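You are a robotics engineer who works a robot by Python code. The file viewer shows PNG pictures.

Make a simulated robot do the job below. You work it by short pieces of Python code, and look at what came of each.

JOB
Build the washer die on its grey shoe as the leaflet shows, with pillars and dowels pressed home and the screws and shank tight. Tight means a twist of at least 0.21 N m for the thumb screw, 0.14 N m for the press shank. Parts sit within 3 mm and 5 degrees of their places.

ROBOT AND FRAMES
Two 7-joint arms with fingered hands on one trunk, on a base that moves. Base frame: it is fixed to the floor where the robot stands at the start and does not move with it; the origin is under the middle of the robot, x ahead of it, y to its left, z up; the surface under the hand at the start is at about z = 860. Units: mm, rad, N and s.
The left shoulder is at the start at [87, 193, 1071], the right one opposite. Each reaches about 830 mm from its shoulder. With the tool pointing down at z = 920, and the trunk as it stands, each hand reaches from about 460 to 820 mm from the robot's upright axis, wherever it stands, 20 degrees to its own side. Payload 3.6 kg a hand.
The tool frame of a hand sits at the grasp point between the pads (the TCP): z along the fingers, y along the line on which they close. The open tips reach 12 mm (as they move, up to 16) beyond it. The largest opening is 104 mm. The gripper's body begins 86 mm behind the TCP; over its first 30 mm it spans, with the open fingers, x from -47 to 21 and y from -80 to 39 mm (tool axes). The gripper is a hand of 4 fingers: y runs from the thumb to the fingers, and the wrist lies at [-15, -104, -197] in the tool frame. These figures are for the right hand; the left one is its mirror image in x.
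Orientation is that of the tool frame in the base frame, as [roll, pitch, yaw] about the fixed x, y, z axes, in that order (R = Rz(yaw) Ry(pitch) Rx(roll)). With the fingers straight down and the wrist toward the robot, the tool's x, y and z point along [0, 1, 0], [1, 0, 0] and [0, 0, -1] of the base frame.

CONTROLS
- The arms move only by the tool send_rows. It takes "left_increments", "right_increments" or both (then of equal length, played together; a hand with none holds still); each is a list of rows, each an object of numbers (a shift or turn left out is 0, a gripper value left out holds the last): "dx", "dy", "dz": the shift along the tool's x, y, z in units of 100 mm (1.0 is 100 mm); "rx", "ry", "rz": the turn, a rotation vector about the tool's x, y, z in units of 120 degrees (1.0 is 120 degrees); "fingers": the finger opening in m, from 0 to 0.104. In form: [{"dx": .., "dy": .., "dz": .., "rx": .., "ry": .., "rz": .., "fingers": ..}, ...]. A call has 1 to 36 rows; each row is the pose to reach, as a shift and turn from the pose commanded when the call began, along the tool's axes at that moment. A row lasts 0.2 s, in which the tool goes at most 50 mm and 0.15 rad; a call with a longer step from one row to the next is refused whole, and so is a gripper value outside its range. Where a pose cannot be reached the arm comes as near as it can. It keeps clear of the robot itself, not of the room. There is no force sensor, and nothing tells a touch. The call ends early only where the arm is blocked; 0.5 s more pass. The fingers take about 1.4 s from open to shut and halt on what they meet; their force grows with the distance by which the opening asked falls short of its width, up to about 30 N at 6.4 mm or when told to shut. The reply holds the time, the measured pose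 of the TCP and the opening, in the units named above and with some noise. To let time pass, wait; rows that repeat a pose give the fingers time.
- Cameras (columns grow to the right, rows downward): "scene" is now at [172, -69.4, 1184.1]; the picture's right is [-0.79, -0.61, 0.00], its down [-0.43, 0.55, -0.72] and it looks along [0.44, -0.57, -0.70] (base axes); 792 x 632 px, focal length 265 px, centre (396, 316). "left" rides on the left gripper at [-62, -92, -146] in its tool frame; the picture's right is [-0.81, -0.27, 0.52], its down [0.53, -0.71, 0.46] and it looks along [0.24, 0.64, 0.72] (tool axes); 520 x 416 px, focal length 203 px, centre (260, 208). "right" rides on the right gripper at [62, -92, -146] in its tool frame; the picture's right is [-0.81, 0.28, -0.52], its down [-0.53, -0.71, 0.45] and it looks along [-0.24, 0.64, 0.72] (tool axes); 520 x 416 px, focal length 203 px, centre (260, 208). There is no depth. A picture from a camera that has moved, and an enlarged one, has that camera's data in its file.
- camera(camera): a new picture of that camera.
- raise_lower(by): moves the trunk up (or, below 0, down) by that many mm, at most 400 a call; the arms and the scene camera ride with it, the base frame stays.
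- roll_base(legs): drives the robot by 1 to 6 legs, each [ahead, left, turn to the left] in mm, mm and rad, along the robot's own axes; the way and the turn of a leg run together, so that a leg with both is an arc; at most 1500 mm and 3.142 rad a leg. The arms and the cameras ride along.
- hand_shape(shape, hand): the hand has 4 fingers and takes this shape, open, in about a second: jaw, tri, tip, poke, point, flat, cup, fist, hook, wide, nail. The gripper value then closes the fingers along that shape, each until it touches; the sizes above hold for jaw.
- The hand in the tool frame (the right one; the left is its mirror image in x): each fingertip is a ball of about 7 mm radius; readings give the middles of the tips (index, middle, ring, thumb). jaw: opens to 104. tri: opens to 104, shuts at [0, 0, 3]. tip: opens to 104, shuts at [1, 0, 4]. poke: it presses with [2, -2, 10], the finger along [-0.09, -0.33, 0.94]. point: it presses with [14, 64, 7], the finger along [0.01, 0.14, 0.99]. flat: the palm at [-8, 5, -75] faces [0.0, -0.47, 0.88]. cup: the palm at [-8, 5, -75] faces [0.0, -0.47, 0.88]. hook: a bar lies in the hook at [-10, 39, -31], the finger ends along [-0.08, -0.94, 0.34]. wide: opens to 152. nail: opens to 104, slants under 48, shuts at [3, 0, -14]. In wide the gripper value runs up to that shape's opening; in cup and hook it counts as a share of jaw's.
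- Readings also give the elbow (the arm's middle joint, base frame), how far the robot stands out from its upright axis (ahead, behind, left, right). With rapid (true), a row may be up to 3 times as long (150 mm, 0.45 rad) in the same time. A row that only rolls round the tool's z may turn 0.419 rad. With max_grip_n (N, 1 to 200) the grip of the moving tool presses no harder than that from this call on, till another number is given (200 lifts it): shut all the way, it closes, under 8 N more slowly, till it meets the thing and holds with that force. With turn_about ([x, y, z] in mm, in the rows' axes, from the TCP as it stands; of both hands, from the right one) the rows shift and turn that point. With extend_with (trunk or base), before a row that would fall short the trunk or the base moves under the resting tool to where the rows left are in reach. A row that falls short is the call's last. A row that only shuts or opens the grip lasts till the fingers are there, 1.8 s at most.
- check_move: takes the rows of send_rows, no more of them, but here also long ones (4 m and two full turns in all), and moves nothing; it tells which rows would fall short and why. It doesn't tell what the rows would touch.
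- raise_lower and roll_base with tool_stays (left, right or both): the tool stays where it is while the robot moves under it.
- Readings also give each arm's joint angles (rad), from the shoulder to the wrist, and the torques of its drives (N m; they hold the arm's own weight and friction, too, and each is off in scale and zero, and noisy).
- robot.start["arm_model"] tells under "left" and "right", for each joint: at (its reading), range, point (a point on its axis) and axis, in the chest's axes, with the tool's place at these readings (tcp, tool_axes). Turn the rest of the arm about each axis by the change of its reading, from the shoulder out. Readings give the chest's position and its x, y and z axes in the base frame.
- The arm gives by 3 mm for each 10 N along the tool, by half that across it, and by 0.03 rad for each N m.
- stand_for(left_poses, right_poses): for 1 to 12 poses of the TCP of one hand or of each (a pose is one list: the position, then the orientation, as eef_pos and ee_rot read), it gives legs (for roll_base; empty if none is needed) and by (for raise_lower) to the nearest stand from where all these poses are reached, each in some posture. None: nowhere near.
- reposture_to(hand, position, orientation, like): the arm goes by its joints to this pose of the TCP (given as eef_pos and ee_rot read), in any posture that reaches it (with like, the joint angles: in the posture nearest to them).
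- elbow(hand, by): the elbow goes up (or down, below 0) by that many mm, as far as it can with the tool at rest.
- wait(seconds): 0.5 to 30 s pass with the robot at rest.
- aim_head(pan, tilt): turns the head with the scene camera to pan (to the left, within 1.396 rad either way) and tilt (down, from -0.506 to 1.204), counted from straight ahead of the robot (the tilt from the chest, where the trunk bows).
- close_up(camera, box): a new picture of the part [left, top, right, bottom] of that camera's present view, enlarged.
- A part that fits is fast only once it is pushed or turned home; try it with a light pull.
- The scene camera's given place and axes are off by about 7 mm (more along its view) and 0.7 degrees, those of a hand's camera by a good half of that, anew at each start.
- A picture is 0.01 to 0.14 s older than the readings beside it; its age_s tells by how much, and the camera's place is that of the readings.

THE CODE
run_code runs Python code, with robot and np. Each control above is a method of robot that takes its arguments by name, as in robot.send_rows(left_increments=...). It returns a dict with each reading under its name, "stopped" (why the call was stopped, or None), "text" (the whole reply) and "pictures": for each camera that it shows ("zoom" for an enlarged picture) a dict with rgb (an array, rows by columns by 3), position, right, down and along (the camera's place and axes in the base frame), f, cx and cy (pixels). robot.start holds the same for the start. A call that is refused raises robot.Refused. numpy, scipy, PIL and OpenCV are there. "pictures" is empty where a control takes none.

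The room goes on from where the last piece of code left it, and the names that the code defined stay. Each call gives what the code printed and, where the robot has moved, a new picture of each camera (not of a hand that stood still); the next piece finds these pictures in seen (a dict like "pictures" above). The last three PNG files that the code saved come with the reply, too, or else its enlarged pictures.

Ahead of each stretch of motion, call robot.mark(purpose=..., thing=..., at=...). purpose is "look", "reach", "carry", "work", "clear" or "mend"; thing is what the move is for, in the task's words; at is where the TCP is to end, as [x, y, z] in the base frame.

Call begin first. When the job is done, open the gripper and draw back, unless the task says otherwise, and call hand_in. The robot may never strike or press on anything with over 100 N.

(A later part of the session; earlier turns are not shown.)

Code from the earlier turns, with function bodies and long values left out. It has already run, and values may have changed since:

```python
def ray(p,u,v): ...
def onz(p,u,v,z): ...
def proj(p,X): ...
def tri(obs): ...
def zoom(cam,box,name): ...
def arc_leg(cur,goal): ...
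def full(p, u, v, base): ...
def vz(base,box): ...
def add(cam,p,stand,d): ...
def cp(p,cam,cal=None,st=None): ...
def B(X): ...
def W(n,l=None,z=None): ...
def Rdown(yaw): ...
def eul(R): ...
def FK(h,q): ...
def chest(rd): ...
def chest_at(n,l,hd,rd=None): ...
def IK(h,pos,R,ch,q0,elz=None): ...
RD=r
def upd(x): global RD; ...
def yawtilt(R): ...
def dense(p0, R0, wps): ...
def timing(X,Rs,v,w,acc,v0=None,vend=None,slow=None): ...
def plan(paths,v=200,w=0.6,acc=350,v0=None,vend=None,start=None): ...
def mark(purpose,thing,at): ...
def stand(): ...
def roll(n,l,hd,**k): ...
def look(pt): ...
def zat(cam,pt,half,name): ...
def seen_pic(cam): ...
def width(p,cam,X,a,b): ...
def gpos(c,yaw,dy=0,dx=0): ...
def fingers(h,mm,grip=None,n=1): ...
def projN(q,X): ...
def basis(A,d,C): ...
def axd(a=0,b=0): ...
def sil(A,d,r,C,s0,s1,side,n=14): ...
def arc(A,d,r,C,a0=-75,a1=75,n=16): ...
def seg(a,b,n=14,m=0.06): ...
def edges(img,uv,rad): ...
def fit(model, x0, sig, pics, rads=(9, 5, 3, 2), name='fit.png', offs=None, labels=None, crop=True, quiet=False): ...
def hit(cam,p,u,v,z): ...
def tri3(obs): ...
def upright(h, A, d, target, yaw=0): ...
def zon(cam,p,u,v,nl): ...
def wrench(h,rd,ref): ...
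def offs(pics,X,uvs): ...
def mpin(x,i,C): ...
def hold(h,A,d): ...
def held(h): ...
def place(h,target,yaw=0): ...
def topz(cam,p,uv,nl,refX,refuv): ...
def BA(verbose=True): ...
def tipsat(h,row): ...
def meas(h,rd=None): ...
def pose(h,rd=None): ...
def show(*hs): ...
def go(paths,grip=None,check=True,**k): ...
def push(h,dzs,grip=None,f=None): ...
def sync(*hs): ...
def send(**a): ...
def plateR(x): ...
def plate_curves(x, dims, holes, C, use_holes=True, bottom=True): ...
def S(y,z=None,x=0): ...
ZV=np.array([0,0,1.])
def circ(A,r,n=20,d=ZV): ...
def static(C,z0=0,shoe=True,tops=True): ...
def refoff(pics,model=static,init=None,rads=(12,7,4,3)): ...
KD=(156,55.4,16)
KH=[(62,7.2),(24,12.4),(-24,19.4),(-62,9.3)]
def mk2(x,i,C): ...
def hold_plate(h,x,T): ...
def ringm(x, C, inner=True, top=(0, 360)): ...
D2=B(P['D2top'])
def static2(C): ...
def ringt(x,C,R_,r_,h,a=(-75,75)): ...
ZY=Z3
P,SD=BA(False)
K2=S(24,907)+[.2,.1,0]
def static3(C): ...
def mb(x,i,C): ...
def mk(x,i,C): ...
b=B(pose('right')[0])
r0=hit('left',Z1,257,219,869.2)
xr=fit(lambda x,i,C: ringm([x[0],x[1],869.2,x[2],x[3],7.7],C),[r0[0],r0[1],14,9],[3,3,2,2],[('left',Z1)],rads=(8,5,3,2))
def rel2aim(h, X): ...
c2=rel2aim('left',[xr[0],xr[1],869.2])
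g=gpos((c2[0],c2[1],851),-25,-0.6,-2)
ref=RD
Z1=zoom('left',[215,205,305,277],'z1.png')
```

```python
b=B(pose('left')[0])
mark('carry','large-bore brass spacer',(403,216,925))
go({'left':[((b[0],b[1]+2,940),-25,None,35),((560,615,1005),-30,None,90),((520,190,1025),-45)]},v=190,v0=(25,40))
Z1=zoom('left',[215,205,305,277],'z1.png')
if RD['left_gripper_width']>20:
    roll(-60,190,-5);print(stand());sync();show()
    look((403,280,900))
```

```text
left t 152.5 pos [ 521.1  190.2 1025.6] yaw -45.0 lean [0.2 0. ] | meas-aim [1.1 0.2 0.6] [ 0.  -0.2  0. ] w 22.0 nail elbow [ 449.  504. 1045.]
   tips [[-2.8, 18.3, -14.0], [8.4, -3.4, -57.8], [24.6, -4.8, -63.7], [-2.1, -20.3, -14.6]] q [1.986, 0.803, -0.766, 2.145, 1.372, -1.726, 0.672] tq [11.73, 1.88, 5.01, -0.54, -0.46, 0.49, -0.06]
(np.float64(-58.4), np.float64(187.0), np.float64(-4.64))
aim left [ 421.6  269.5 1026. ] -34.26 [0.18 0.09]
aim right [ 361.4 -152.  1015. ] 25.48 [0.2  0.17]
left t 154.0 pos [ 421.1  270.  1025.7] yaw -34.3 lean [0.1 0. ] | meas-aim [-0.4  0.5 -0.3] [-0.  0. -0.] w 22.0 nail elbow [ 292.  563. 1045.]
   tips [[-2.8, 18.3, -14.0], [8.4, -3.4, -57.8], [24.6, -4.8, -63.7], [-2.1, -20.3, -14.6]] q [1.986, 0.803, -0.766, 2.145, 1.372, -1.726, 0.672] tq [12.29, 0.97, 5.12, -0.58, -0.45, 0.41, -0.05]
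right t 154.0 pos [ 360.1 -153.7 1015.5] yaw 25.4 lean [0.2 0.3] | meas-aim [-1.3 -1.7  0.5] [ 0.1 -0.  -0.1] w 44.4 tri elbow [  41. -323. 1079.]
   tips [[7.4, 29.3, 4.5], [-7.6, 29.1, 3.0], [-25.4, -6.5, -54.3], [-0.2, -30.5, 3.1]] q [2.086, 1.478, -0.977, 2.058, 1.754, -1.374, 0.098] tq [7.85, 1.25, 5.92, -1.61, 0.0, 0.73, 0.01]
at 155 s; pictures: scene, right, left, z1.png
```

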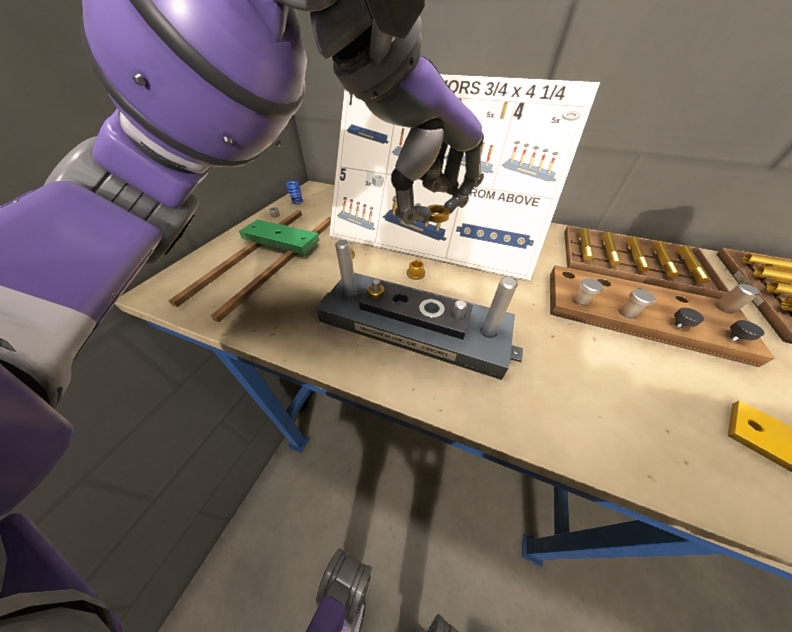

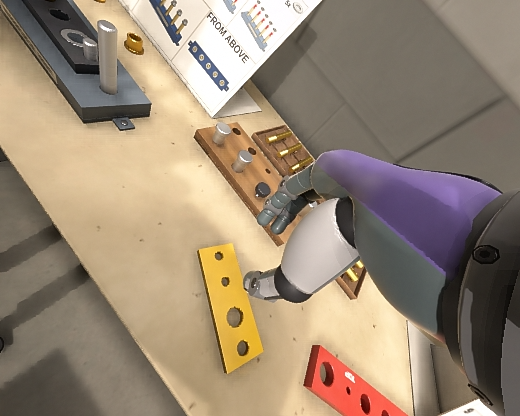

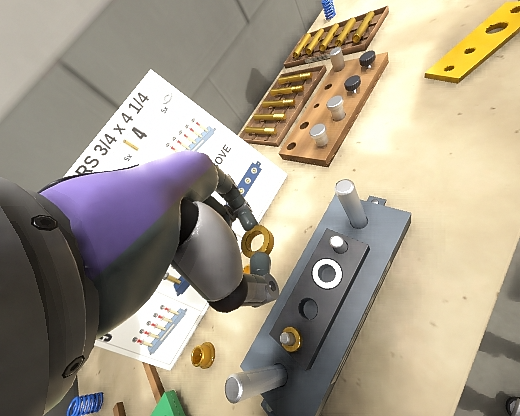

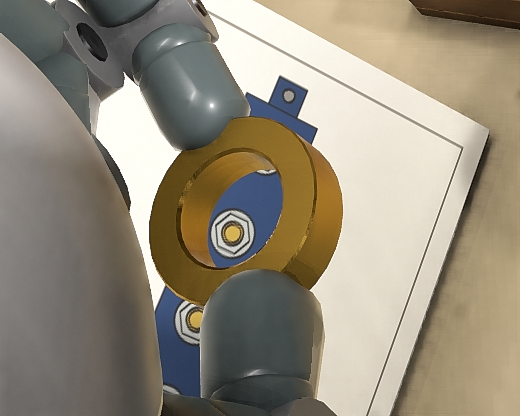

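```python
t=gpos((D2[0],D2[1],931),-24,-1,-1)
mark('carry','large-bore brass spacer',t)
go({'left':[((t[0]+3,t[1]+8,975),-24,None,40),(t,-24)]},v=130)
Z1=zat('left',(D2[0],D2[1],930),50,'z1.png')
Z2=zat('scene',(D2[0],D2[1],930),66,'z2.png')
Z3=zat('right',(D2[0],D2[1],930),43,'z3.png')
```

```text
left t 157.0 pos [403.  217.5 929. ] yaw -24.3 lean [0.3 0.1] | meas-aim [-1.6  0.9 -2. ] [ 0.1 -0.3 -0.3] w 22.5 nail elbow [ 302.  534. 1000.]
   tips [[-2.8, 18.3, -14.0], [8.4, -3.4, -57.8], [24.6, -4.8, -63.7], [-2.1, -20.3, -14.6]] q [1.836, 0.691, -0.976, 2.316, 1.019, -1.733, 1.03] tq [11.72, 1.13, 5.35, -0.01, -0.64, 0.37, -0.11]
at 157 s; pictures: scene, left, z1.png, z2.png, z3.png
```

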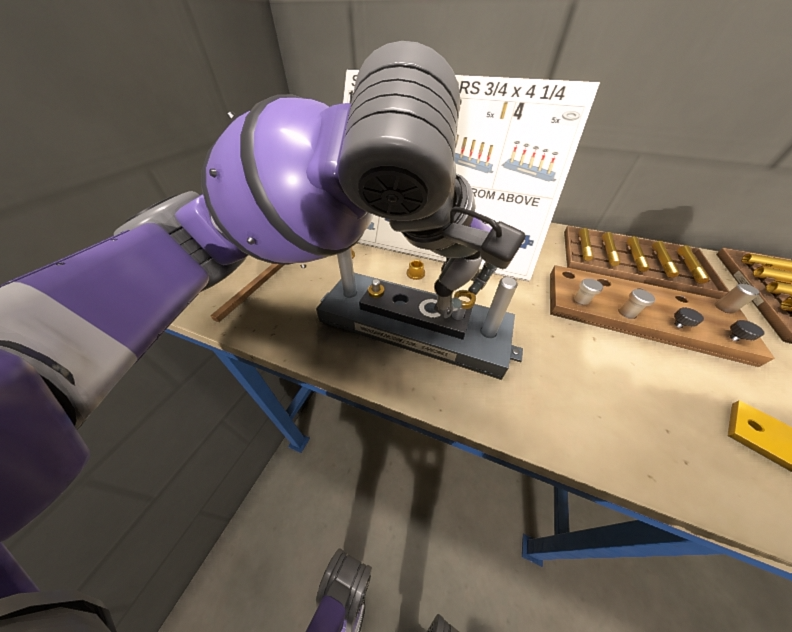

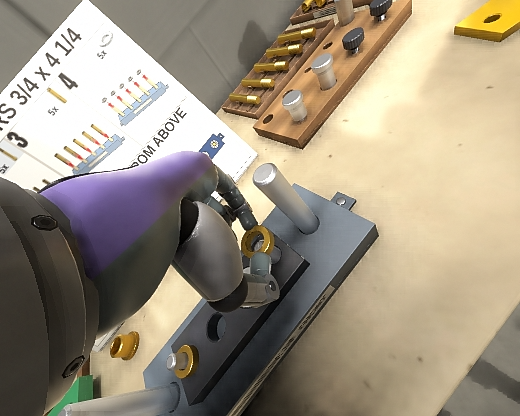

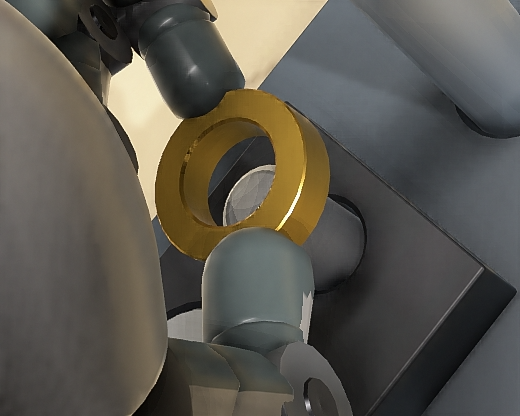

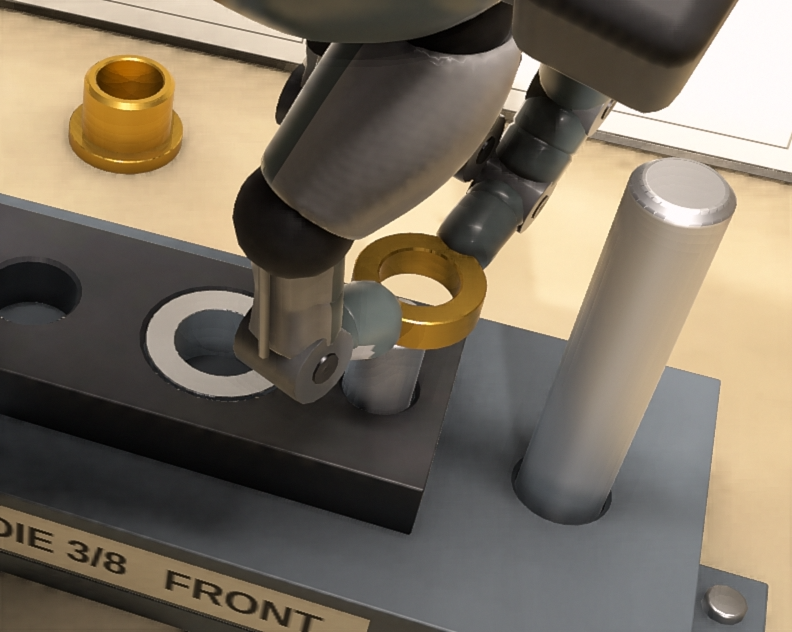

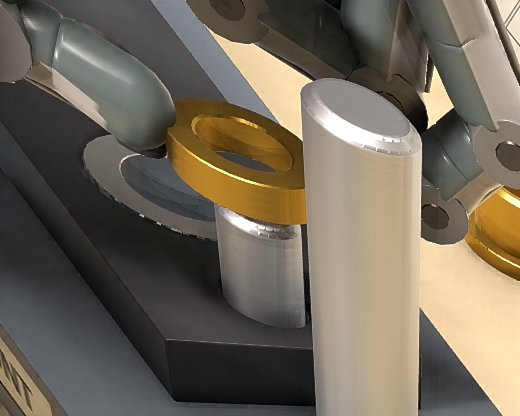

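```python
def static2(C):
    o=static(C)
    o+=plate_curves([403.45,277.7,906.9,-0.003,0,0],KD,KH[1:3],C,bottom=[0])
    A=np.array([403.4,215.8,907.]);o+=[sil(A,ZV,8,C,3,19,1,8),sil(A,ZV,8,C,3,19,-1,8),arc(A,ZV,9.3,C,-90,90,10)]
    return o
pics=[('left',Z1),('scene',Z2),('right',Z3)]
for (c,p) in pics: print(c,projN(cp(p,c),[S(-108,980.5),[375.5,199.8,906.9]]))
of=refoff(pics,static2)
A0=tri3([('left',Z1,228-of[0][0],175-of[0][1]),('scene',Z2,419-of[1][0],277-of[1][1]),('right',Z3,243-of[2][0],143-of[2][1])])
x=fit(lambda x,i,C: ringt(x,C,14,8.9,7.7),[*A0,0,0],[2,2,2,.1,.1],pics,rads=(8,5,3,2),offs=of)
def md(x,i,C):
    A=np.array([x[0],x[1],907.]);return [sil(A,ZV,8,C,3,18,1,8),sil(A,ZV,8,C,3,18,-1,8)]
xd=fit(md,[403.4,215.8],[1,1],pics,rads=(5,3,2),offs=of,name=None)
```

```text
left [[ 279.328 -185.109]
 [ 493.317  268.06 ]]
scene [[684.807 188.096]
 [422.426 492.694]]
right [[366.153 118.025]
 [168.392 343.659]]
left off [-8.6  0. ] inl 37 / 49 sd [0.32 0.33]
scene off [ 0.4 -1.5] inl 119 / 172 sd [0.17 0.2 ]
right off [-3.4 -4.1] inl 84 / 110 sd [0.19 0.34]
tri [400.1 213.  944.6] [[-2.0, -1.6], [-0.1, 0.4], [-1.2, 0.7]]
fit [400.17  212.825 944.671   0.012   0.023] sd [0.059 0.044 0.065 0.005 0.006] med px 0.48
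fit [403.245 215.527] sd [0.072 0.076] med px 0.26
at 157 s; pictures: fit.png
```

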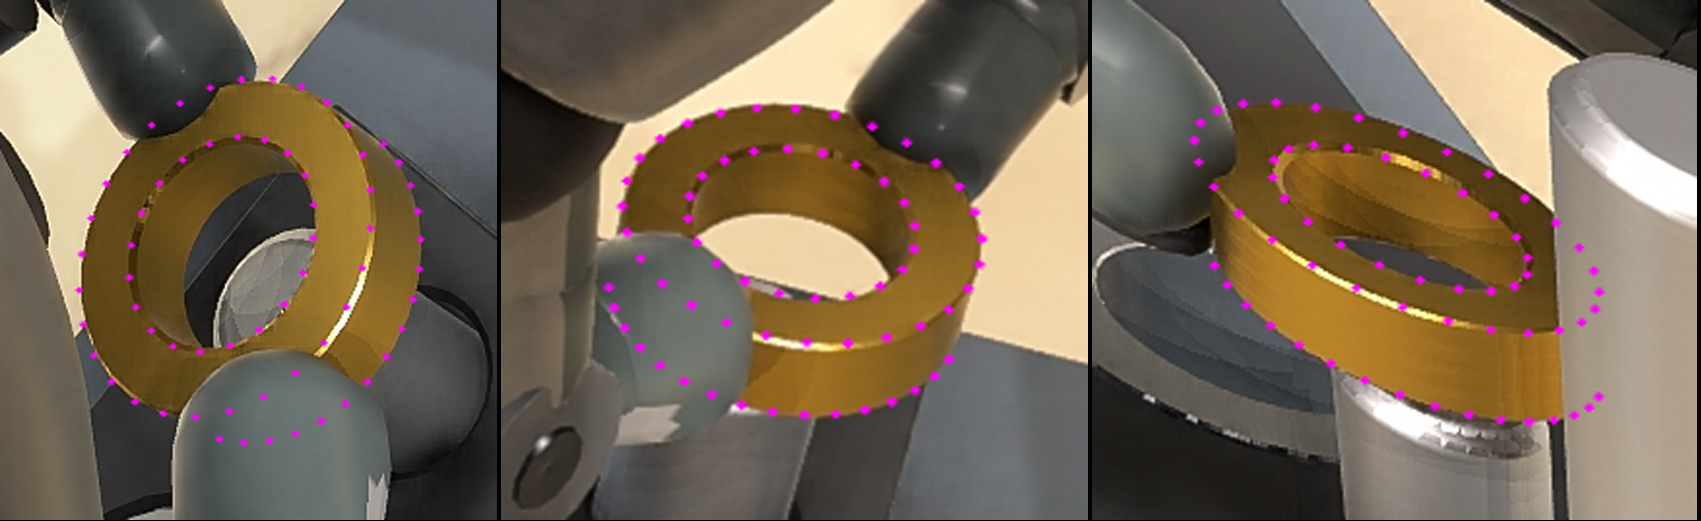

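```python
d=axd(x[3],x[4]);hold('left',x[:3]-d*7.8,d)
t,Rt=place('left',(403.3,215.7,932.5));ref=RD
mark('carry','large-bore brass spacer',t-[0,0,20])
go({'left':[(t,Rt,None,1),(t-[0,0,20],Rt)]},v=25,w=0.15)
print(held('left'),wrench('left',RD,ref))
Z3=zat('right',(D2[0],D2[1],920),43,'z3.png')
Z2=zat('scene',(D2[0],D2[1],920),66,'z2.png')
```

```text
in tool [-5.5 -2.5 -5.9] [ 0.026  0.002 -1.   ]
left t 158.7 pos [408.1 220.5 906.4] yaw -24.0 lean [0.6 1.2] | meas-aim [ 0.3  0.7 -0.4] [-0.1  0.   0. ] w 22.7 nail elbow [295. 538. 986.]
   tips [[-2.8, 18.3, -14.0], [8.4, -3.4, -57.8], [24.6, -4.8, -63.7], [-2.1, -20.3, -14.6]] q [1.789, 0.707, -1.014, 2.321, 0.948, -1.703, 1.016] tq [12.06, 2.36, 5.67, 0.47, -0.93, 0.17, -0.02]
(array([403.3, 215.7, 912.5]), array([ 0., -0.,  1.])) (array([-2. ,  2.8,  0.2]), array([-0.41, -0.57,  0.11]))
at 159 s; pictures: scene, left, z3.png, z2.png
```

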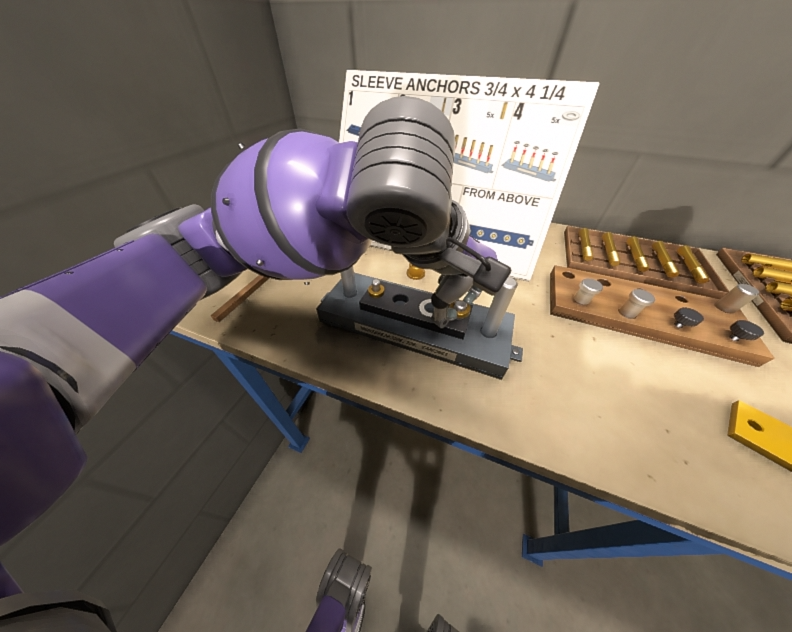

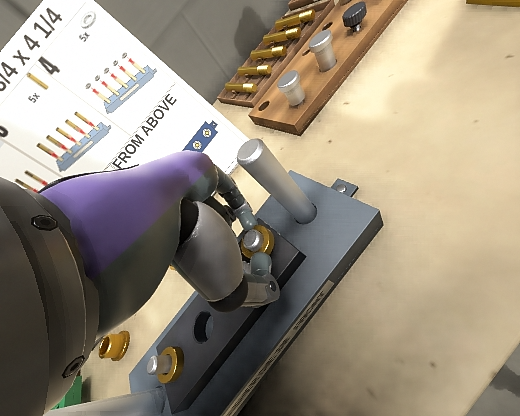

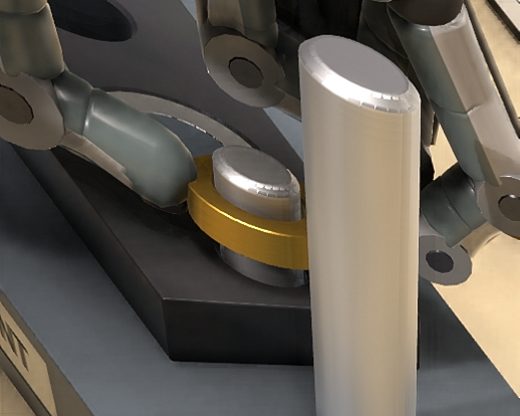

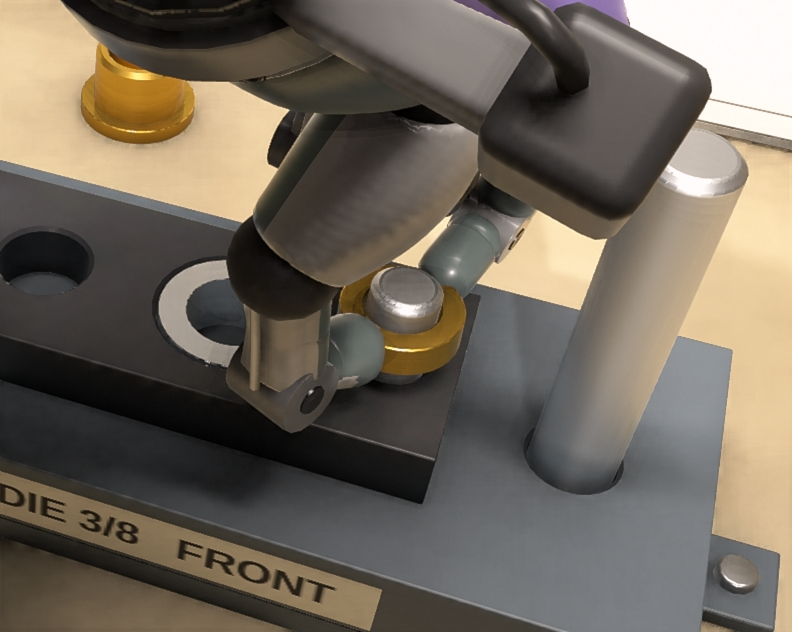

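```python
Zf=zoom('scene',[150,440,340,632],'z0.png')
b=B(pose('left')[0])
mark('clear','large-bore brass spacer',(b[0],b[1],1000))
fingers('left',38)
xw=fit(lambda x,i,C:[seg([-20,x[0]+x[1]*-170,0],[290,x[0]+x[1]*140,0],40)],[780,0],[30,.01],[('scene',Zf)],rads=(20,10,5,3),crop=False)
```

```text
left t 160.2 pos [408.1 220.5 906.4] yaw -24.0 lean [0.6 1.2] | meas-aim [ 0.3  0.7 -0.4] [-0.1  0.   0. ] w 37.2 nail elbow [295. 538. 986.]
   tips [[-1.8, 26.6, -13.9], [8.8, -4.0, -46.8], [25.1, -7.2, -55.7], [-1.9, -26.5, -14.1]] q [1.789, 0.707, -1.014, 2.323, 0.948, -1.705, 1.018] tq [11.73, 1.46, 5.41, 0.77, -0.56, 0.25, -0.08]
fit [778.756  -0.001] sd [0.206 0.002] med px 0.00
at 160 s; pictures: scene, left, z0.png, fit.png
```

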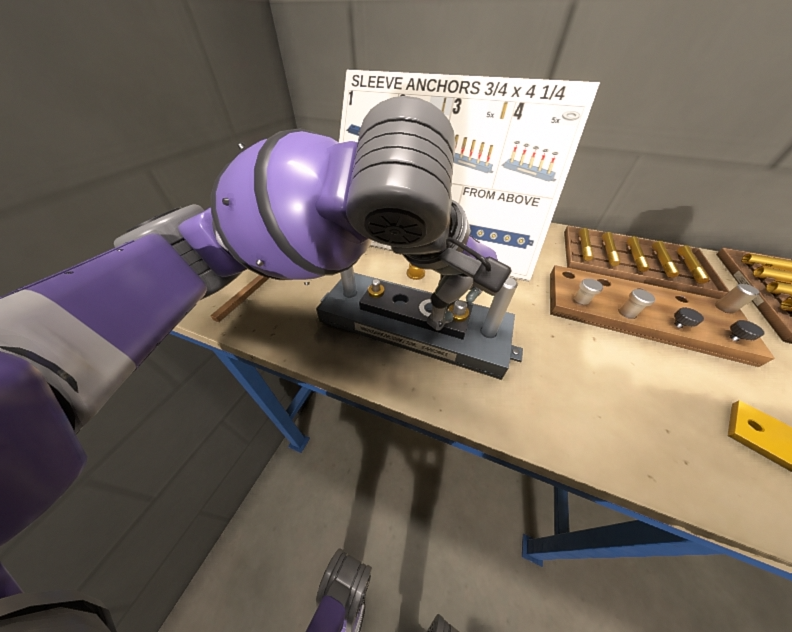

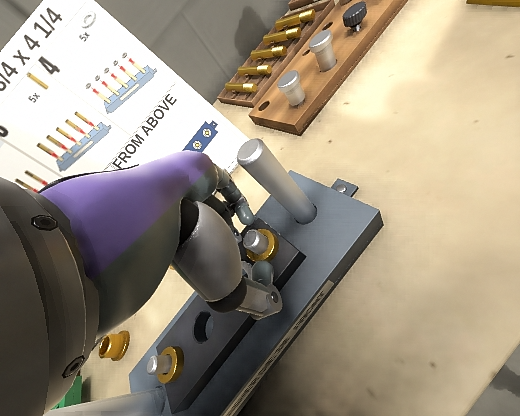

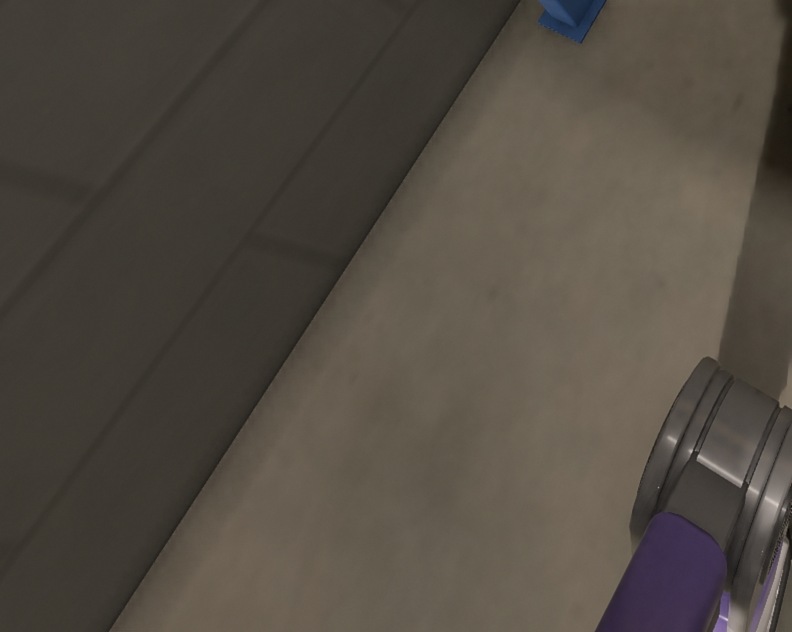

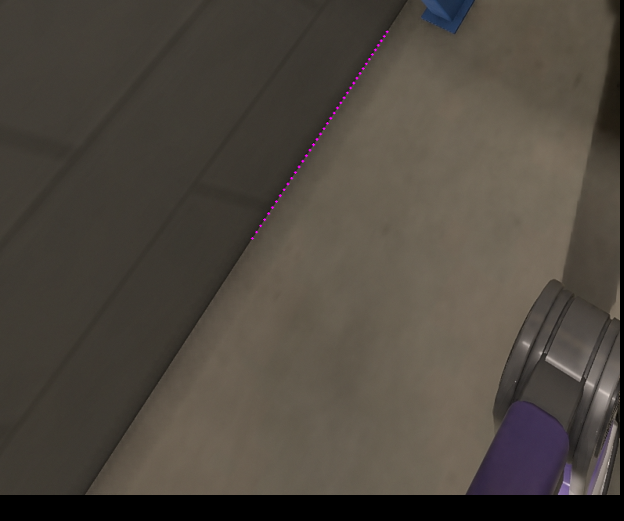

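```python
bs=B(P['btnS'])
mark('reach','small die button',(bs[0],bs[1],877))
go({'left':[((b[0],b[1]+3,1005),-24,38,40),((520,520,1010),-5,38,100),((bs[0]-6,bs[1]-14,935),12,38)]},v=220)
upd(robot.hand_shape(shape='tri',hand='left'));show('left')
Z1=zat('left',bs,45,'z1.png')
Z2=zat('scene',(403,278,915),75,'z2.png')
```

```text
left t 164.8 pos [614.4 698.7 933. ] yaw 11.8 lean [ 0.1 -0.1] | meas-aim [ 2.  -0.9 -2. ] [-0.1 -0.1 -0.2] w 37.2 nail elbow [ 247.  613. 1045.]
   tips [[-1.8, 26.6, -13.9], [8.8, -4.0, -46.8], [25.1, -7.2, -55.7], [-1.9, -26.5, -14.1]] q [1.911, 1.012, -0.742, 0.876, 1.052, -1.279, 0.0] tq [13.77, 3.95, 4.06, 2.9, -0.05, 0.53, -0.06]
left t 165.7 pos [614.5 698.6 933. ] yaw 11.8 lean [ 0.1 -0.1] | meas-aim [ 2.1 -1.1 -2. ] [-0.1 -0.1 -0.2] w 93.5 tri elbow [ 247.  613. 1045.]
   tips [[-8.3, 58.1, 3.2], [9.6, 51.6, 3.7], [25.1, -7.2, -55.7], [-0.8, -59.0, 2.5]] q [1.911, 1.012, -0.742, 0.876, 1.052, -1.279, 0.0] tq [13.25, 4.09, 3.98, 3.23, 0.02, 0.56, -0.04]
at 166 s; pictures: scene, left, z1.png, z2.png
```

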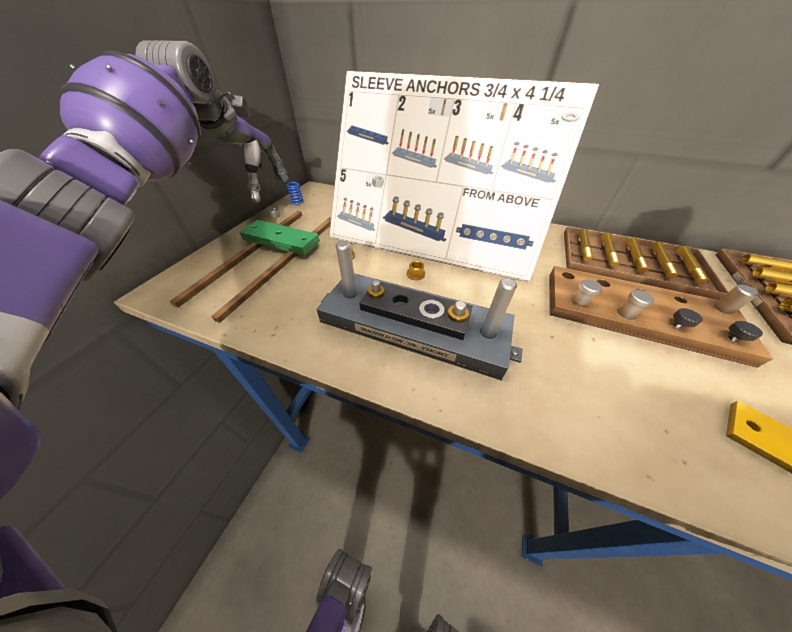

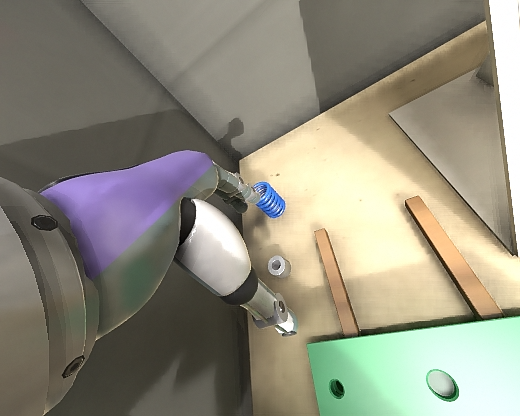

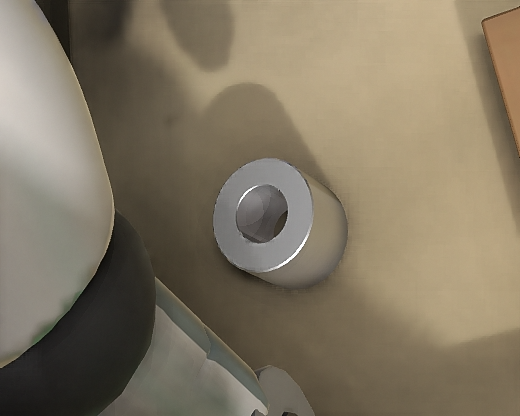

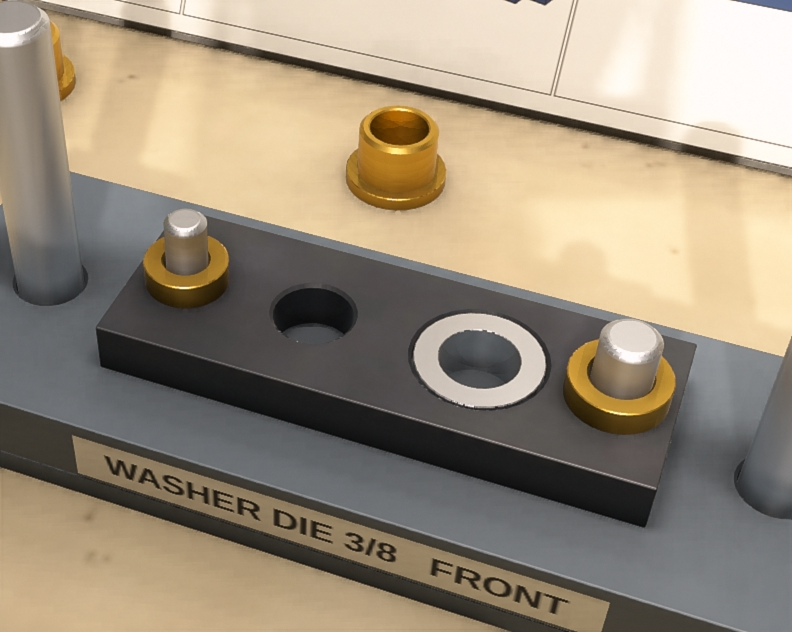

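```python
ZSp=zoom('left',[228,165,315,235],'z0.png')
r0=hit('left',Z1,262,214,877)
xr=fit(lambda x,i,C: ringm([x[0],x[1],877,x[2],x[3],15.6],C),[r0[0],r0[1],11,5.5],[3,3,2,2],[('left',Z1)],rads=(8,5,3,2))
c2=rel2aim('left',[xr[0],xr[1],877]);print(c2,bs)
cc=0.5*(np.array(xr[:2])+c2[:2])
g=gpos((cc[0],cc[1],879),12,0.5)
mark('reach','small die button',g)
go({'left':[((g[0],g[1],915),12,36,15),(g,12,36)]},v=55)
Z1=zat('left',bs,45,'z1.png')
```

```text
fit [616.782 713.396  10.831   5.527] sd [0.051 0.051 0.045 0.062] med px 0.31
[614.541 714.611 879.034] [618.406 713.614 876.745]
left t 169.7 pos [617.2 713.5 879.6] yaw 11.8 lean [ 0.1 -0.2] | meas-aim [ 2.1 -0.4  0.6] [-0.2 -0.1 -0.2] w 36.0 tri elbow [ 241.  611. 1025.]
   tips [[-9.1, 24.4, 3.6], [9.2, 24.3, 3.1], [25.1, -7.2, -55.7], [-0.2, -23.7, 1.7]] q [1.829, 1.019, -0.791, 0.815, 1.126, -1.14, -0.038] tq [12.94, 5.43, 4.31, 3.07, 0.06, 0.57, -0.04]
at 170 s; pictures: scene, left, z0.png, fit.png, z1.png
```

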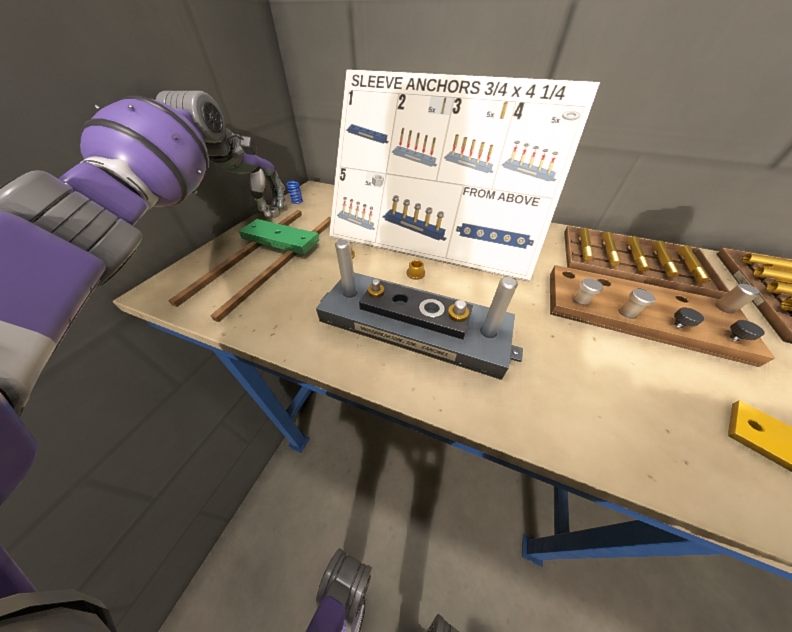

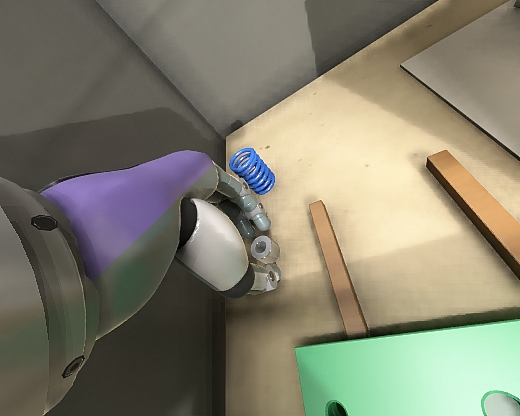

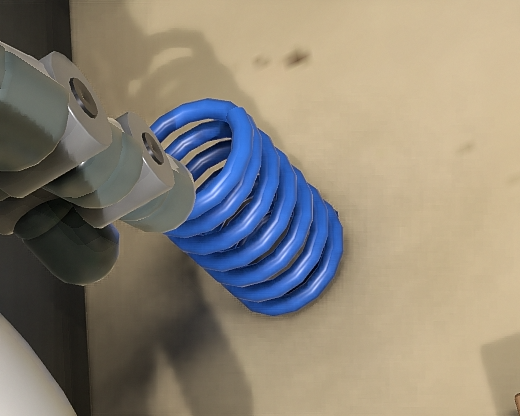

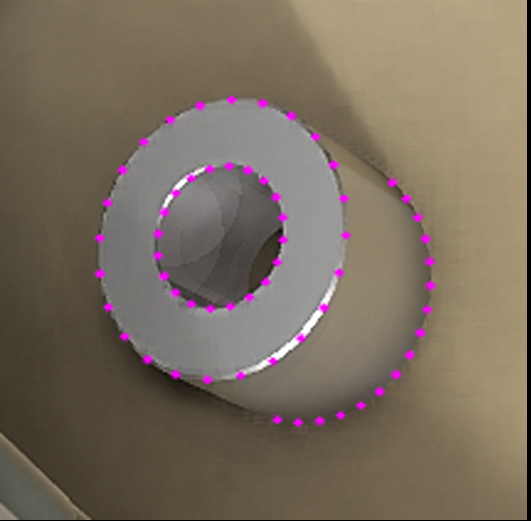

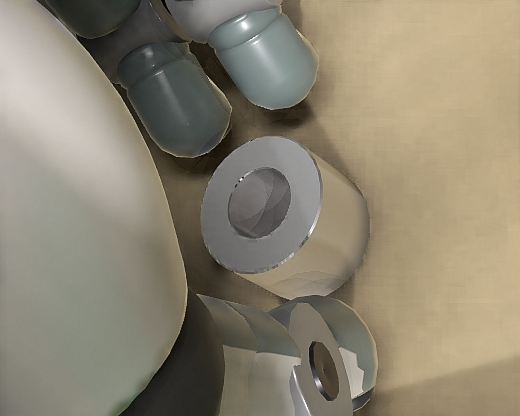

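```python
push('left',[-2])
fingers('left',0,grip=8)
b=B(pose('left')[0])
t=gpos((K2[0],K2[1],935),-20,-1)
mark('carry','small die button',t)
go({'left':[((b[0]-3,b[1]-8,950),12,None,40),((500,470,1015),-8,None,80),((t[0]+8,t[1]+2,1012),-20,None,35),(t,-20)]},v=200,v0=(15,50))
Z1=zat('left',(K2[0],K2[1],920),45,'z1.png')
Z2=zat('scene',(K2[0],K2[1],920),66,'z2.png')
Z3=zat('right',(K2[0],K2[1],920),43,'z3.png')
```

```text
asked -2 went [-1.7 -0.4 -1.9]
left t 170.2 pos [615.6 713.2 877.7] yaw 11.8 lean [ 0.1 -0.2] | meas-aim [ 0.4 -0.7  0.7] [-0.2 -0.1 -0.2] w 36.3 tri elbow [ 240.  616. 1027.]
   tips [[-9.6, 25.7, 3.3], [8.9, 25.2, 4.2], [24.7, -7.6, -54.6], [0.0, -26.0, 3.6]] q [1.826, 1.019, -0.789, 0.815, 1.127, -1.138, -0.038] tq [12.69, 5.24, 4.06, 2.86, 0.05, 0.63, -0.06]
left t 171.7 pos [615.6 713.  877.6] yaw 11.8 lean [ 0.1 -0.2] | meas-aim [ 0.4 -0.9  0.6] [-0.2 -0.1 -0.2] w 15.7 tri elbow [ 240.  616. 1027.]
   tips [[-8.7, 12.7, 4.3], [9.1, 13.9, 4.2], [24.7, -7.6, -54.6], [0.1, -18.4, 3.1]] q [1.826, 1.019, -0.789, 0.815, 1.127, -1.138, -0.038] tq [12.66, 5.62, 4.3, 2.91, 0.01, 0.53, -0.06]
left t 175.9 pos [405.5 299.3 934.4] yaw -19.8 lean [-0.1  0. ] | meas-aim [ 1.  -2.1 -0.6] [0.  0.1 0.2] w 14.0 tri elbow [ 246.  606. 1018.]
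   tips [[-8.9, 12.0, 4.4], [9.3, 13.4, 3.4], [25.1, -3.7, -65.7], [0.4, -17.4, 3.4]] q [1.794, 0.988, -0.881, 2.381, 1.136, -1.625, 0.953] tq [10.12, 3.35, 5.38, -0.11, -0.57, 0.42, -0.11]
at 176 s; pictures: scene, left, z1.png, z2.png, z3.png
```

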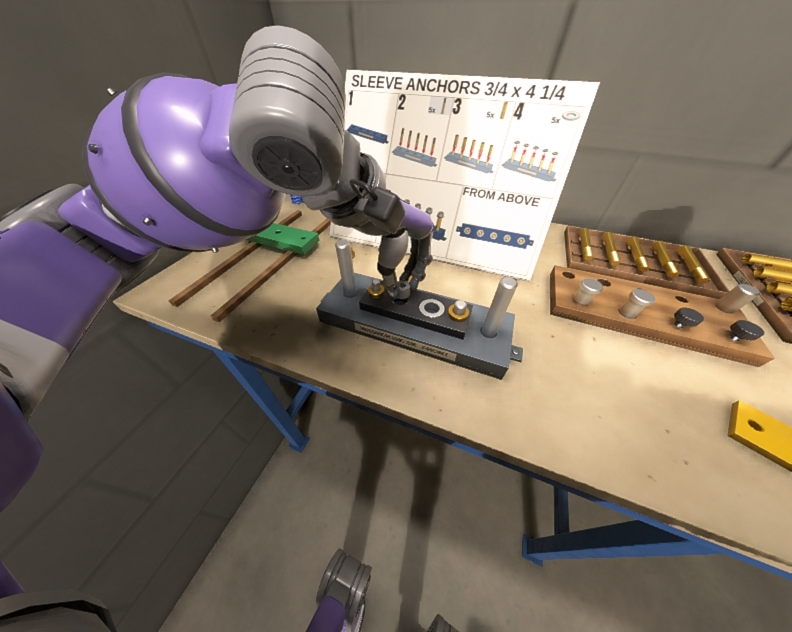

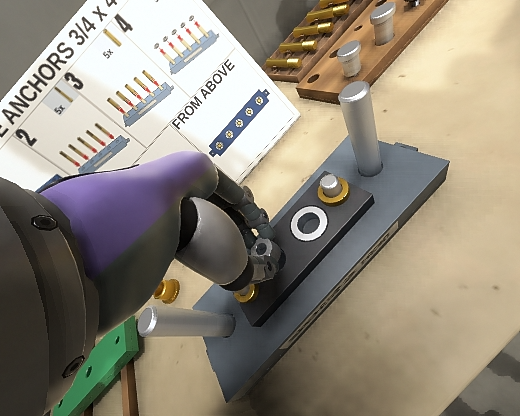

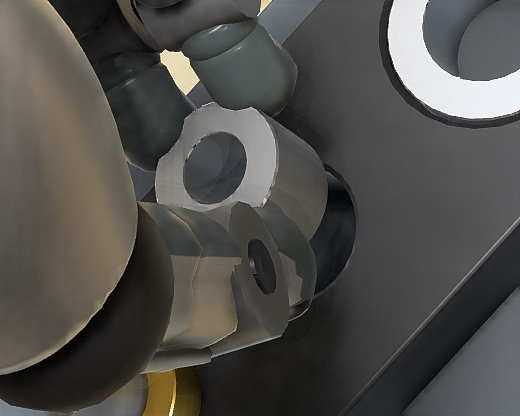

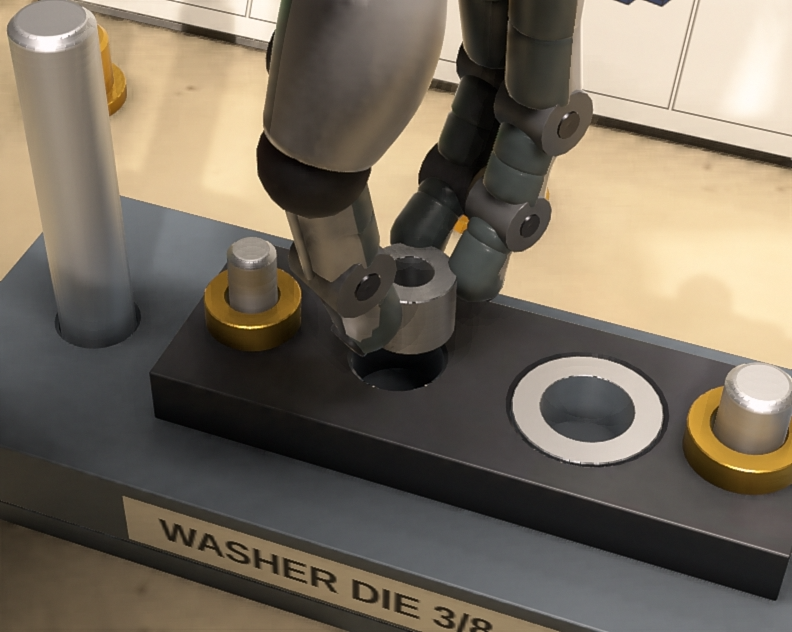

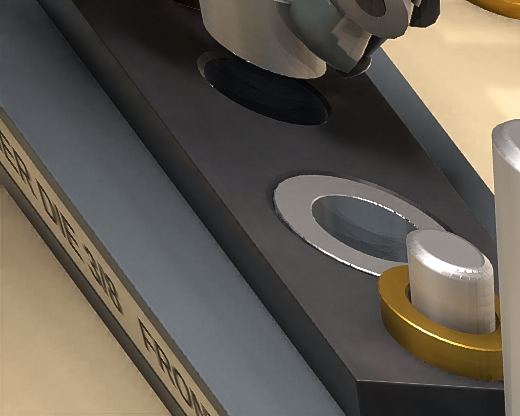

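```python
def static3(C):
    return plate_curves([403.45,277.7,906.9,-0.003,0,0],KD,[],C,bottom=[0])+[circ(np.array([403.45-y*-.003,277.7+y,906.9]),r_,30) for y,r_ in [(24,12.2),(-24,19.35),(-24,11.2)]]+static(C,shoe=True)
pics=[('left',Z1),('scene',Z2),('right',Z3)]
of=refoff(pics,static3)
A0=tri3([('left',Z1,214-of[0][0],167-of[0][1]),('scene',Z2,410-of[1][0],271-of[1][1])])
def mb(x,i,C):
    A=np.array(x[:3]);d=axd(x[3],x[4])
    if i==2: return [arc(A-d*15.5,d,10.9,C,-80,40,12)]
    if i==1: return [circ(A,5.5,16,d),arc(A-d*15.5,d,10.9,C,0,90,8),arc(A,d,10.9,C,0,100,8),sil(A,d,10.9,C,-14,-2,1,6)]
    return ringt(x,C,10.8,5.5,15.5)
xb=fit(mb,[*A0,0,0],[2,2,2,.06,.06],pics,rads=(8,5,3,2),offs=of)
xh=fit(lambda x,i,C:[circ(np.array([x[0],x[1],906.9]),12.2,40)],[403.5,301.7],[1,1],pics,rads=(4,3,2),offs=of,name=None)
```

```text
left off [-5.8 -1.9] inl 34 / 52 sd [0.32 0.34]
scene off [-0.7 -1.2] inl 133 / 220 sd [0.19 0.14]
right off [-3.4 -3.9] inl 104 / 140 sd [0.26 0.25]
tri [404.  299.1 934.5] [[0.2, -0.6], [-0.4, 0.1]]
fit [404.354 299.373 933.61    0.01    0.031] sd [0.103 0.064 0.117 0.009 0.008] med px 0.43
fit [403.903 301.694] sd [0.052 0.062] med px 0.30
at 176 s; pictures: fit.png
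```

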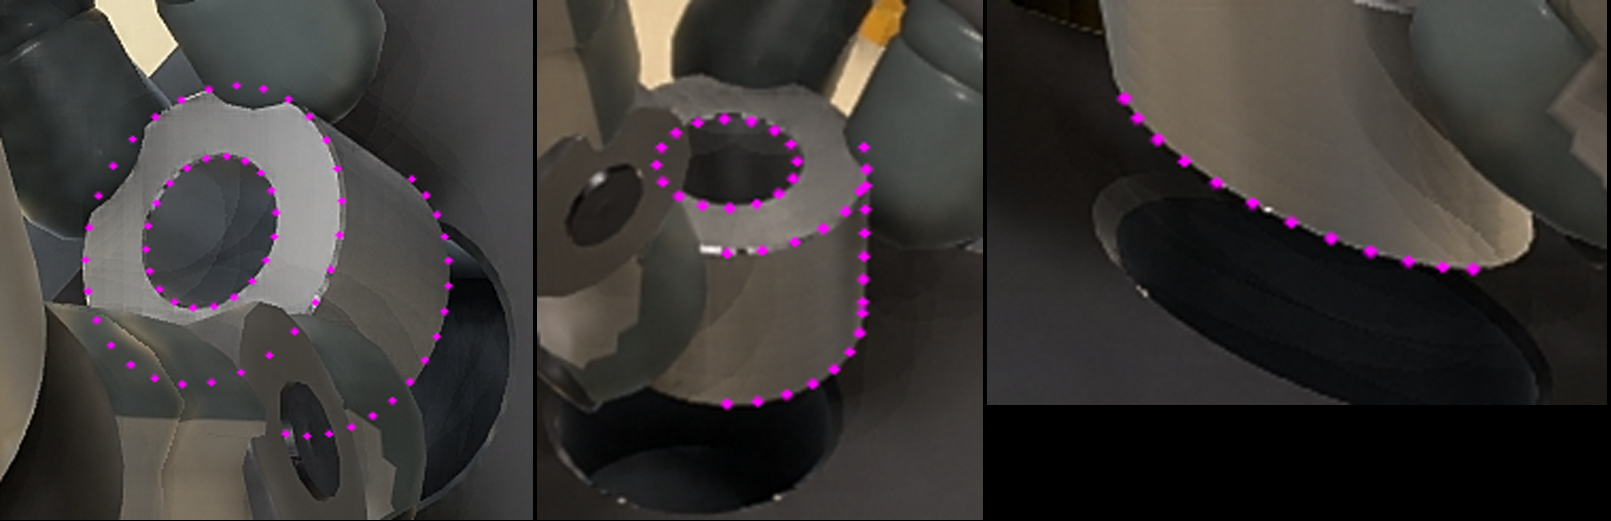

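```python
d=axd(xb[3],xb[4]);hold('left',xb[:3]-d*16,d)
t,Rt=place('left',(403.7,301.7,910));ref=RD
mark('carry','small die button',t-[0,0,10])
go({'left':[(t,Rt,None,1),(t-[0,0,10],Rt)]},v=22,w=0.15)
F=wrench('left',RD,ref);print(held('left'),F)
Z3=zat('right',(K2[0],K2[1],912),43,'z3.png')
Z2=zat('scene',(K2[0],K2[1],920),66,'z2.png')
```

```text
in tool [-2.5  0.6 17.4] [ 0.032 -0.001 -0.999]
left t 177.3 pos [404.8 302.7 916.7] yaw -19.8 lean [0.5 1.5] | meas-aim [ 1.  -1.  -0.8] [-0.2  0.1  0.2] w 14.0 tri elbow [ 245.  607. 1008.]
   tips [[-8.9, 12.0, 4.4], [9.1, 12.2, 2.9], [25.1, -3.7, -65.7], [-1.2, -16.3, 3.0]] q [1.759, 0.995, -0.909, 2.402, 1.075, -1.618, 0.951] tq [9.25, 3.74, 4.62, -0.51, -0.44, -0.1, -0.15]
(array([403.7, 301.7, 900. ]), array([0., 0., 1.])) (array([ 0.4,  1.1, -2. ]), array([0.11, 0.15, 0.07]))
at 177 s; pictures: scene, left, z3.png, z2.png
```

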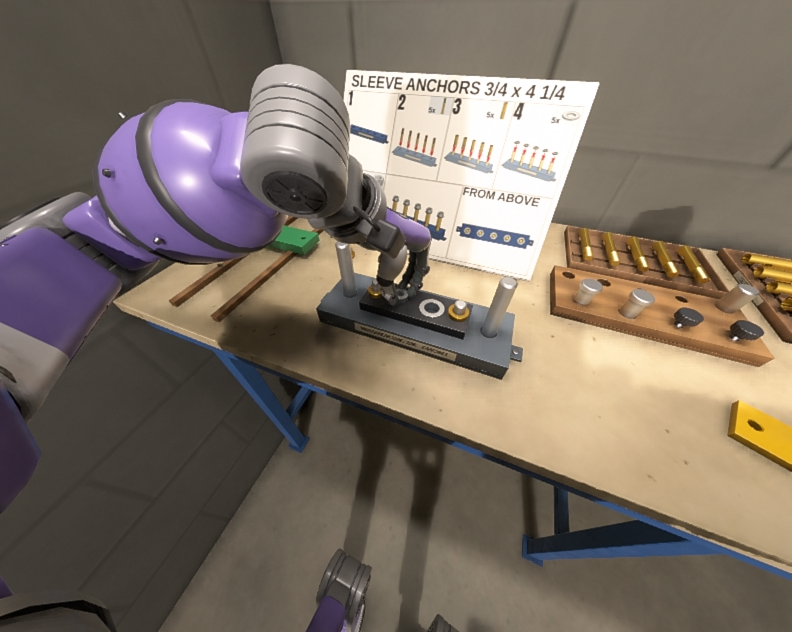

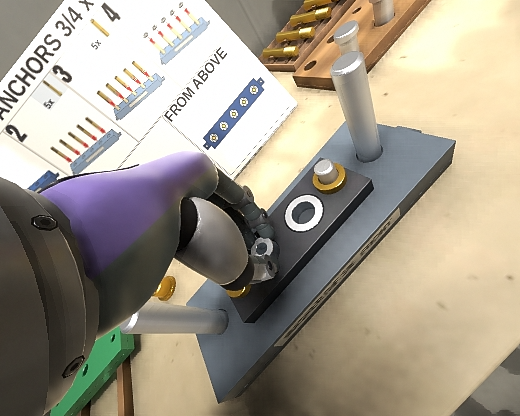

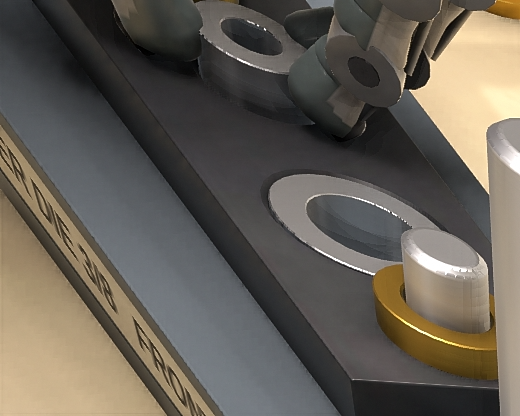

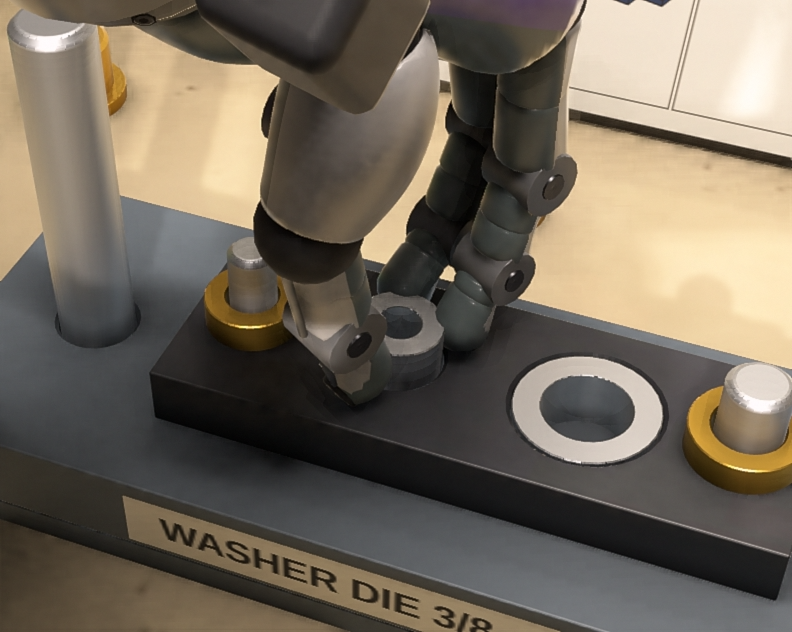

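```python
b=B(pose('left')[0])
mark('clear','small die button',(470,570,1025))
fingers('left',32)
go({'left':[((b[0],b[1],1015),-20,36,40),((470,570,1025),-38,46)]},v=220)
Z2=zat('scene',(403,278,915),75,'z2.png')
Z1=zat('right',(366,-191,873),90,'z1.png')
y1,y4=B(P['y1']),B(P['y4']);yc=(y1+y4)/2;yy=np.arctan2(-(y1-y4)[0],(y1-y4)[1]);print(yc,np.degrees(yy))
def my(x,i,C): return plate_curves([x[0],x[1],861.3+x[5],x[2],0,0],x[3:6],[(62,x[6]),(24,x[7]),(-24,x[8]),(-62,x[9])],C,bottom=[0] if i==0 else [0,3])
xy=fit(my,[yc[0],yc[1],yy,156,50,12,7.5,7,12.5,9.3],[3,3,.03,3,4,1.5,2,2,2,2],[('right',Z1),('right',ZY)],rads=(12,8,5,3,2))
```

```text
left t 178.8 pos [403.9 302.5 917.3] yaw -19.8 lean [0.6 1.7] | meas-aim [ 0.1 -1.2 -0.2] [-0.  -0.   0.2] w 37.5 tri elbow [ 245.  608. 1010.]
   tips [[-9.0, 28.3, 3.5], [8.8, 23.1, 3.5], [25.1, -5.9, -56.1], [0.2, -26.2, 3.3]] q [1.759, 0.997, -0.909, 2.403, 1.075, -1.618, 0.951] tq [9.71, 2.47, 4.72, -0.3, -0.49, 0.16, -0.08]
left t 181.7 pos [ 470.9  569.6 1025. ] yaw -37.9 lean [0.1 0.1] | meas-aim [ 0.9 -0.4 -0. ] [ 0.1 -0.1  0.1] w 46.4 tri elbow [ 158.  665. 1060.]
   tips [[-9.4, 30.4, 3.6], [9.2, 29.8, 4.4], [25.1, -5.9, -56.1], [-0.2, -31.0, 2.6]] q [1.794, 1.342, -0.593, 1.541, 1.717, -1.581, -0.375] tq [9.06, 5.36, 5.74, 1.13, 0.14, 0.4, -0.04]
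[ 366.643 -191.539  872.847] -23.801671838784287
fit [ 367.224 -192.481   -0.416  154.432   54.683   11.729    6.299    6.249   11.994    8.291] sd [0.103 0.069 0.001 0.248 0.177 0.195 0.159 0.139 0.11  0.109] med px 0.50
at 182 s; pictures: scene, left, z2.png, z1.png, fit.png
```

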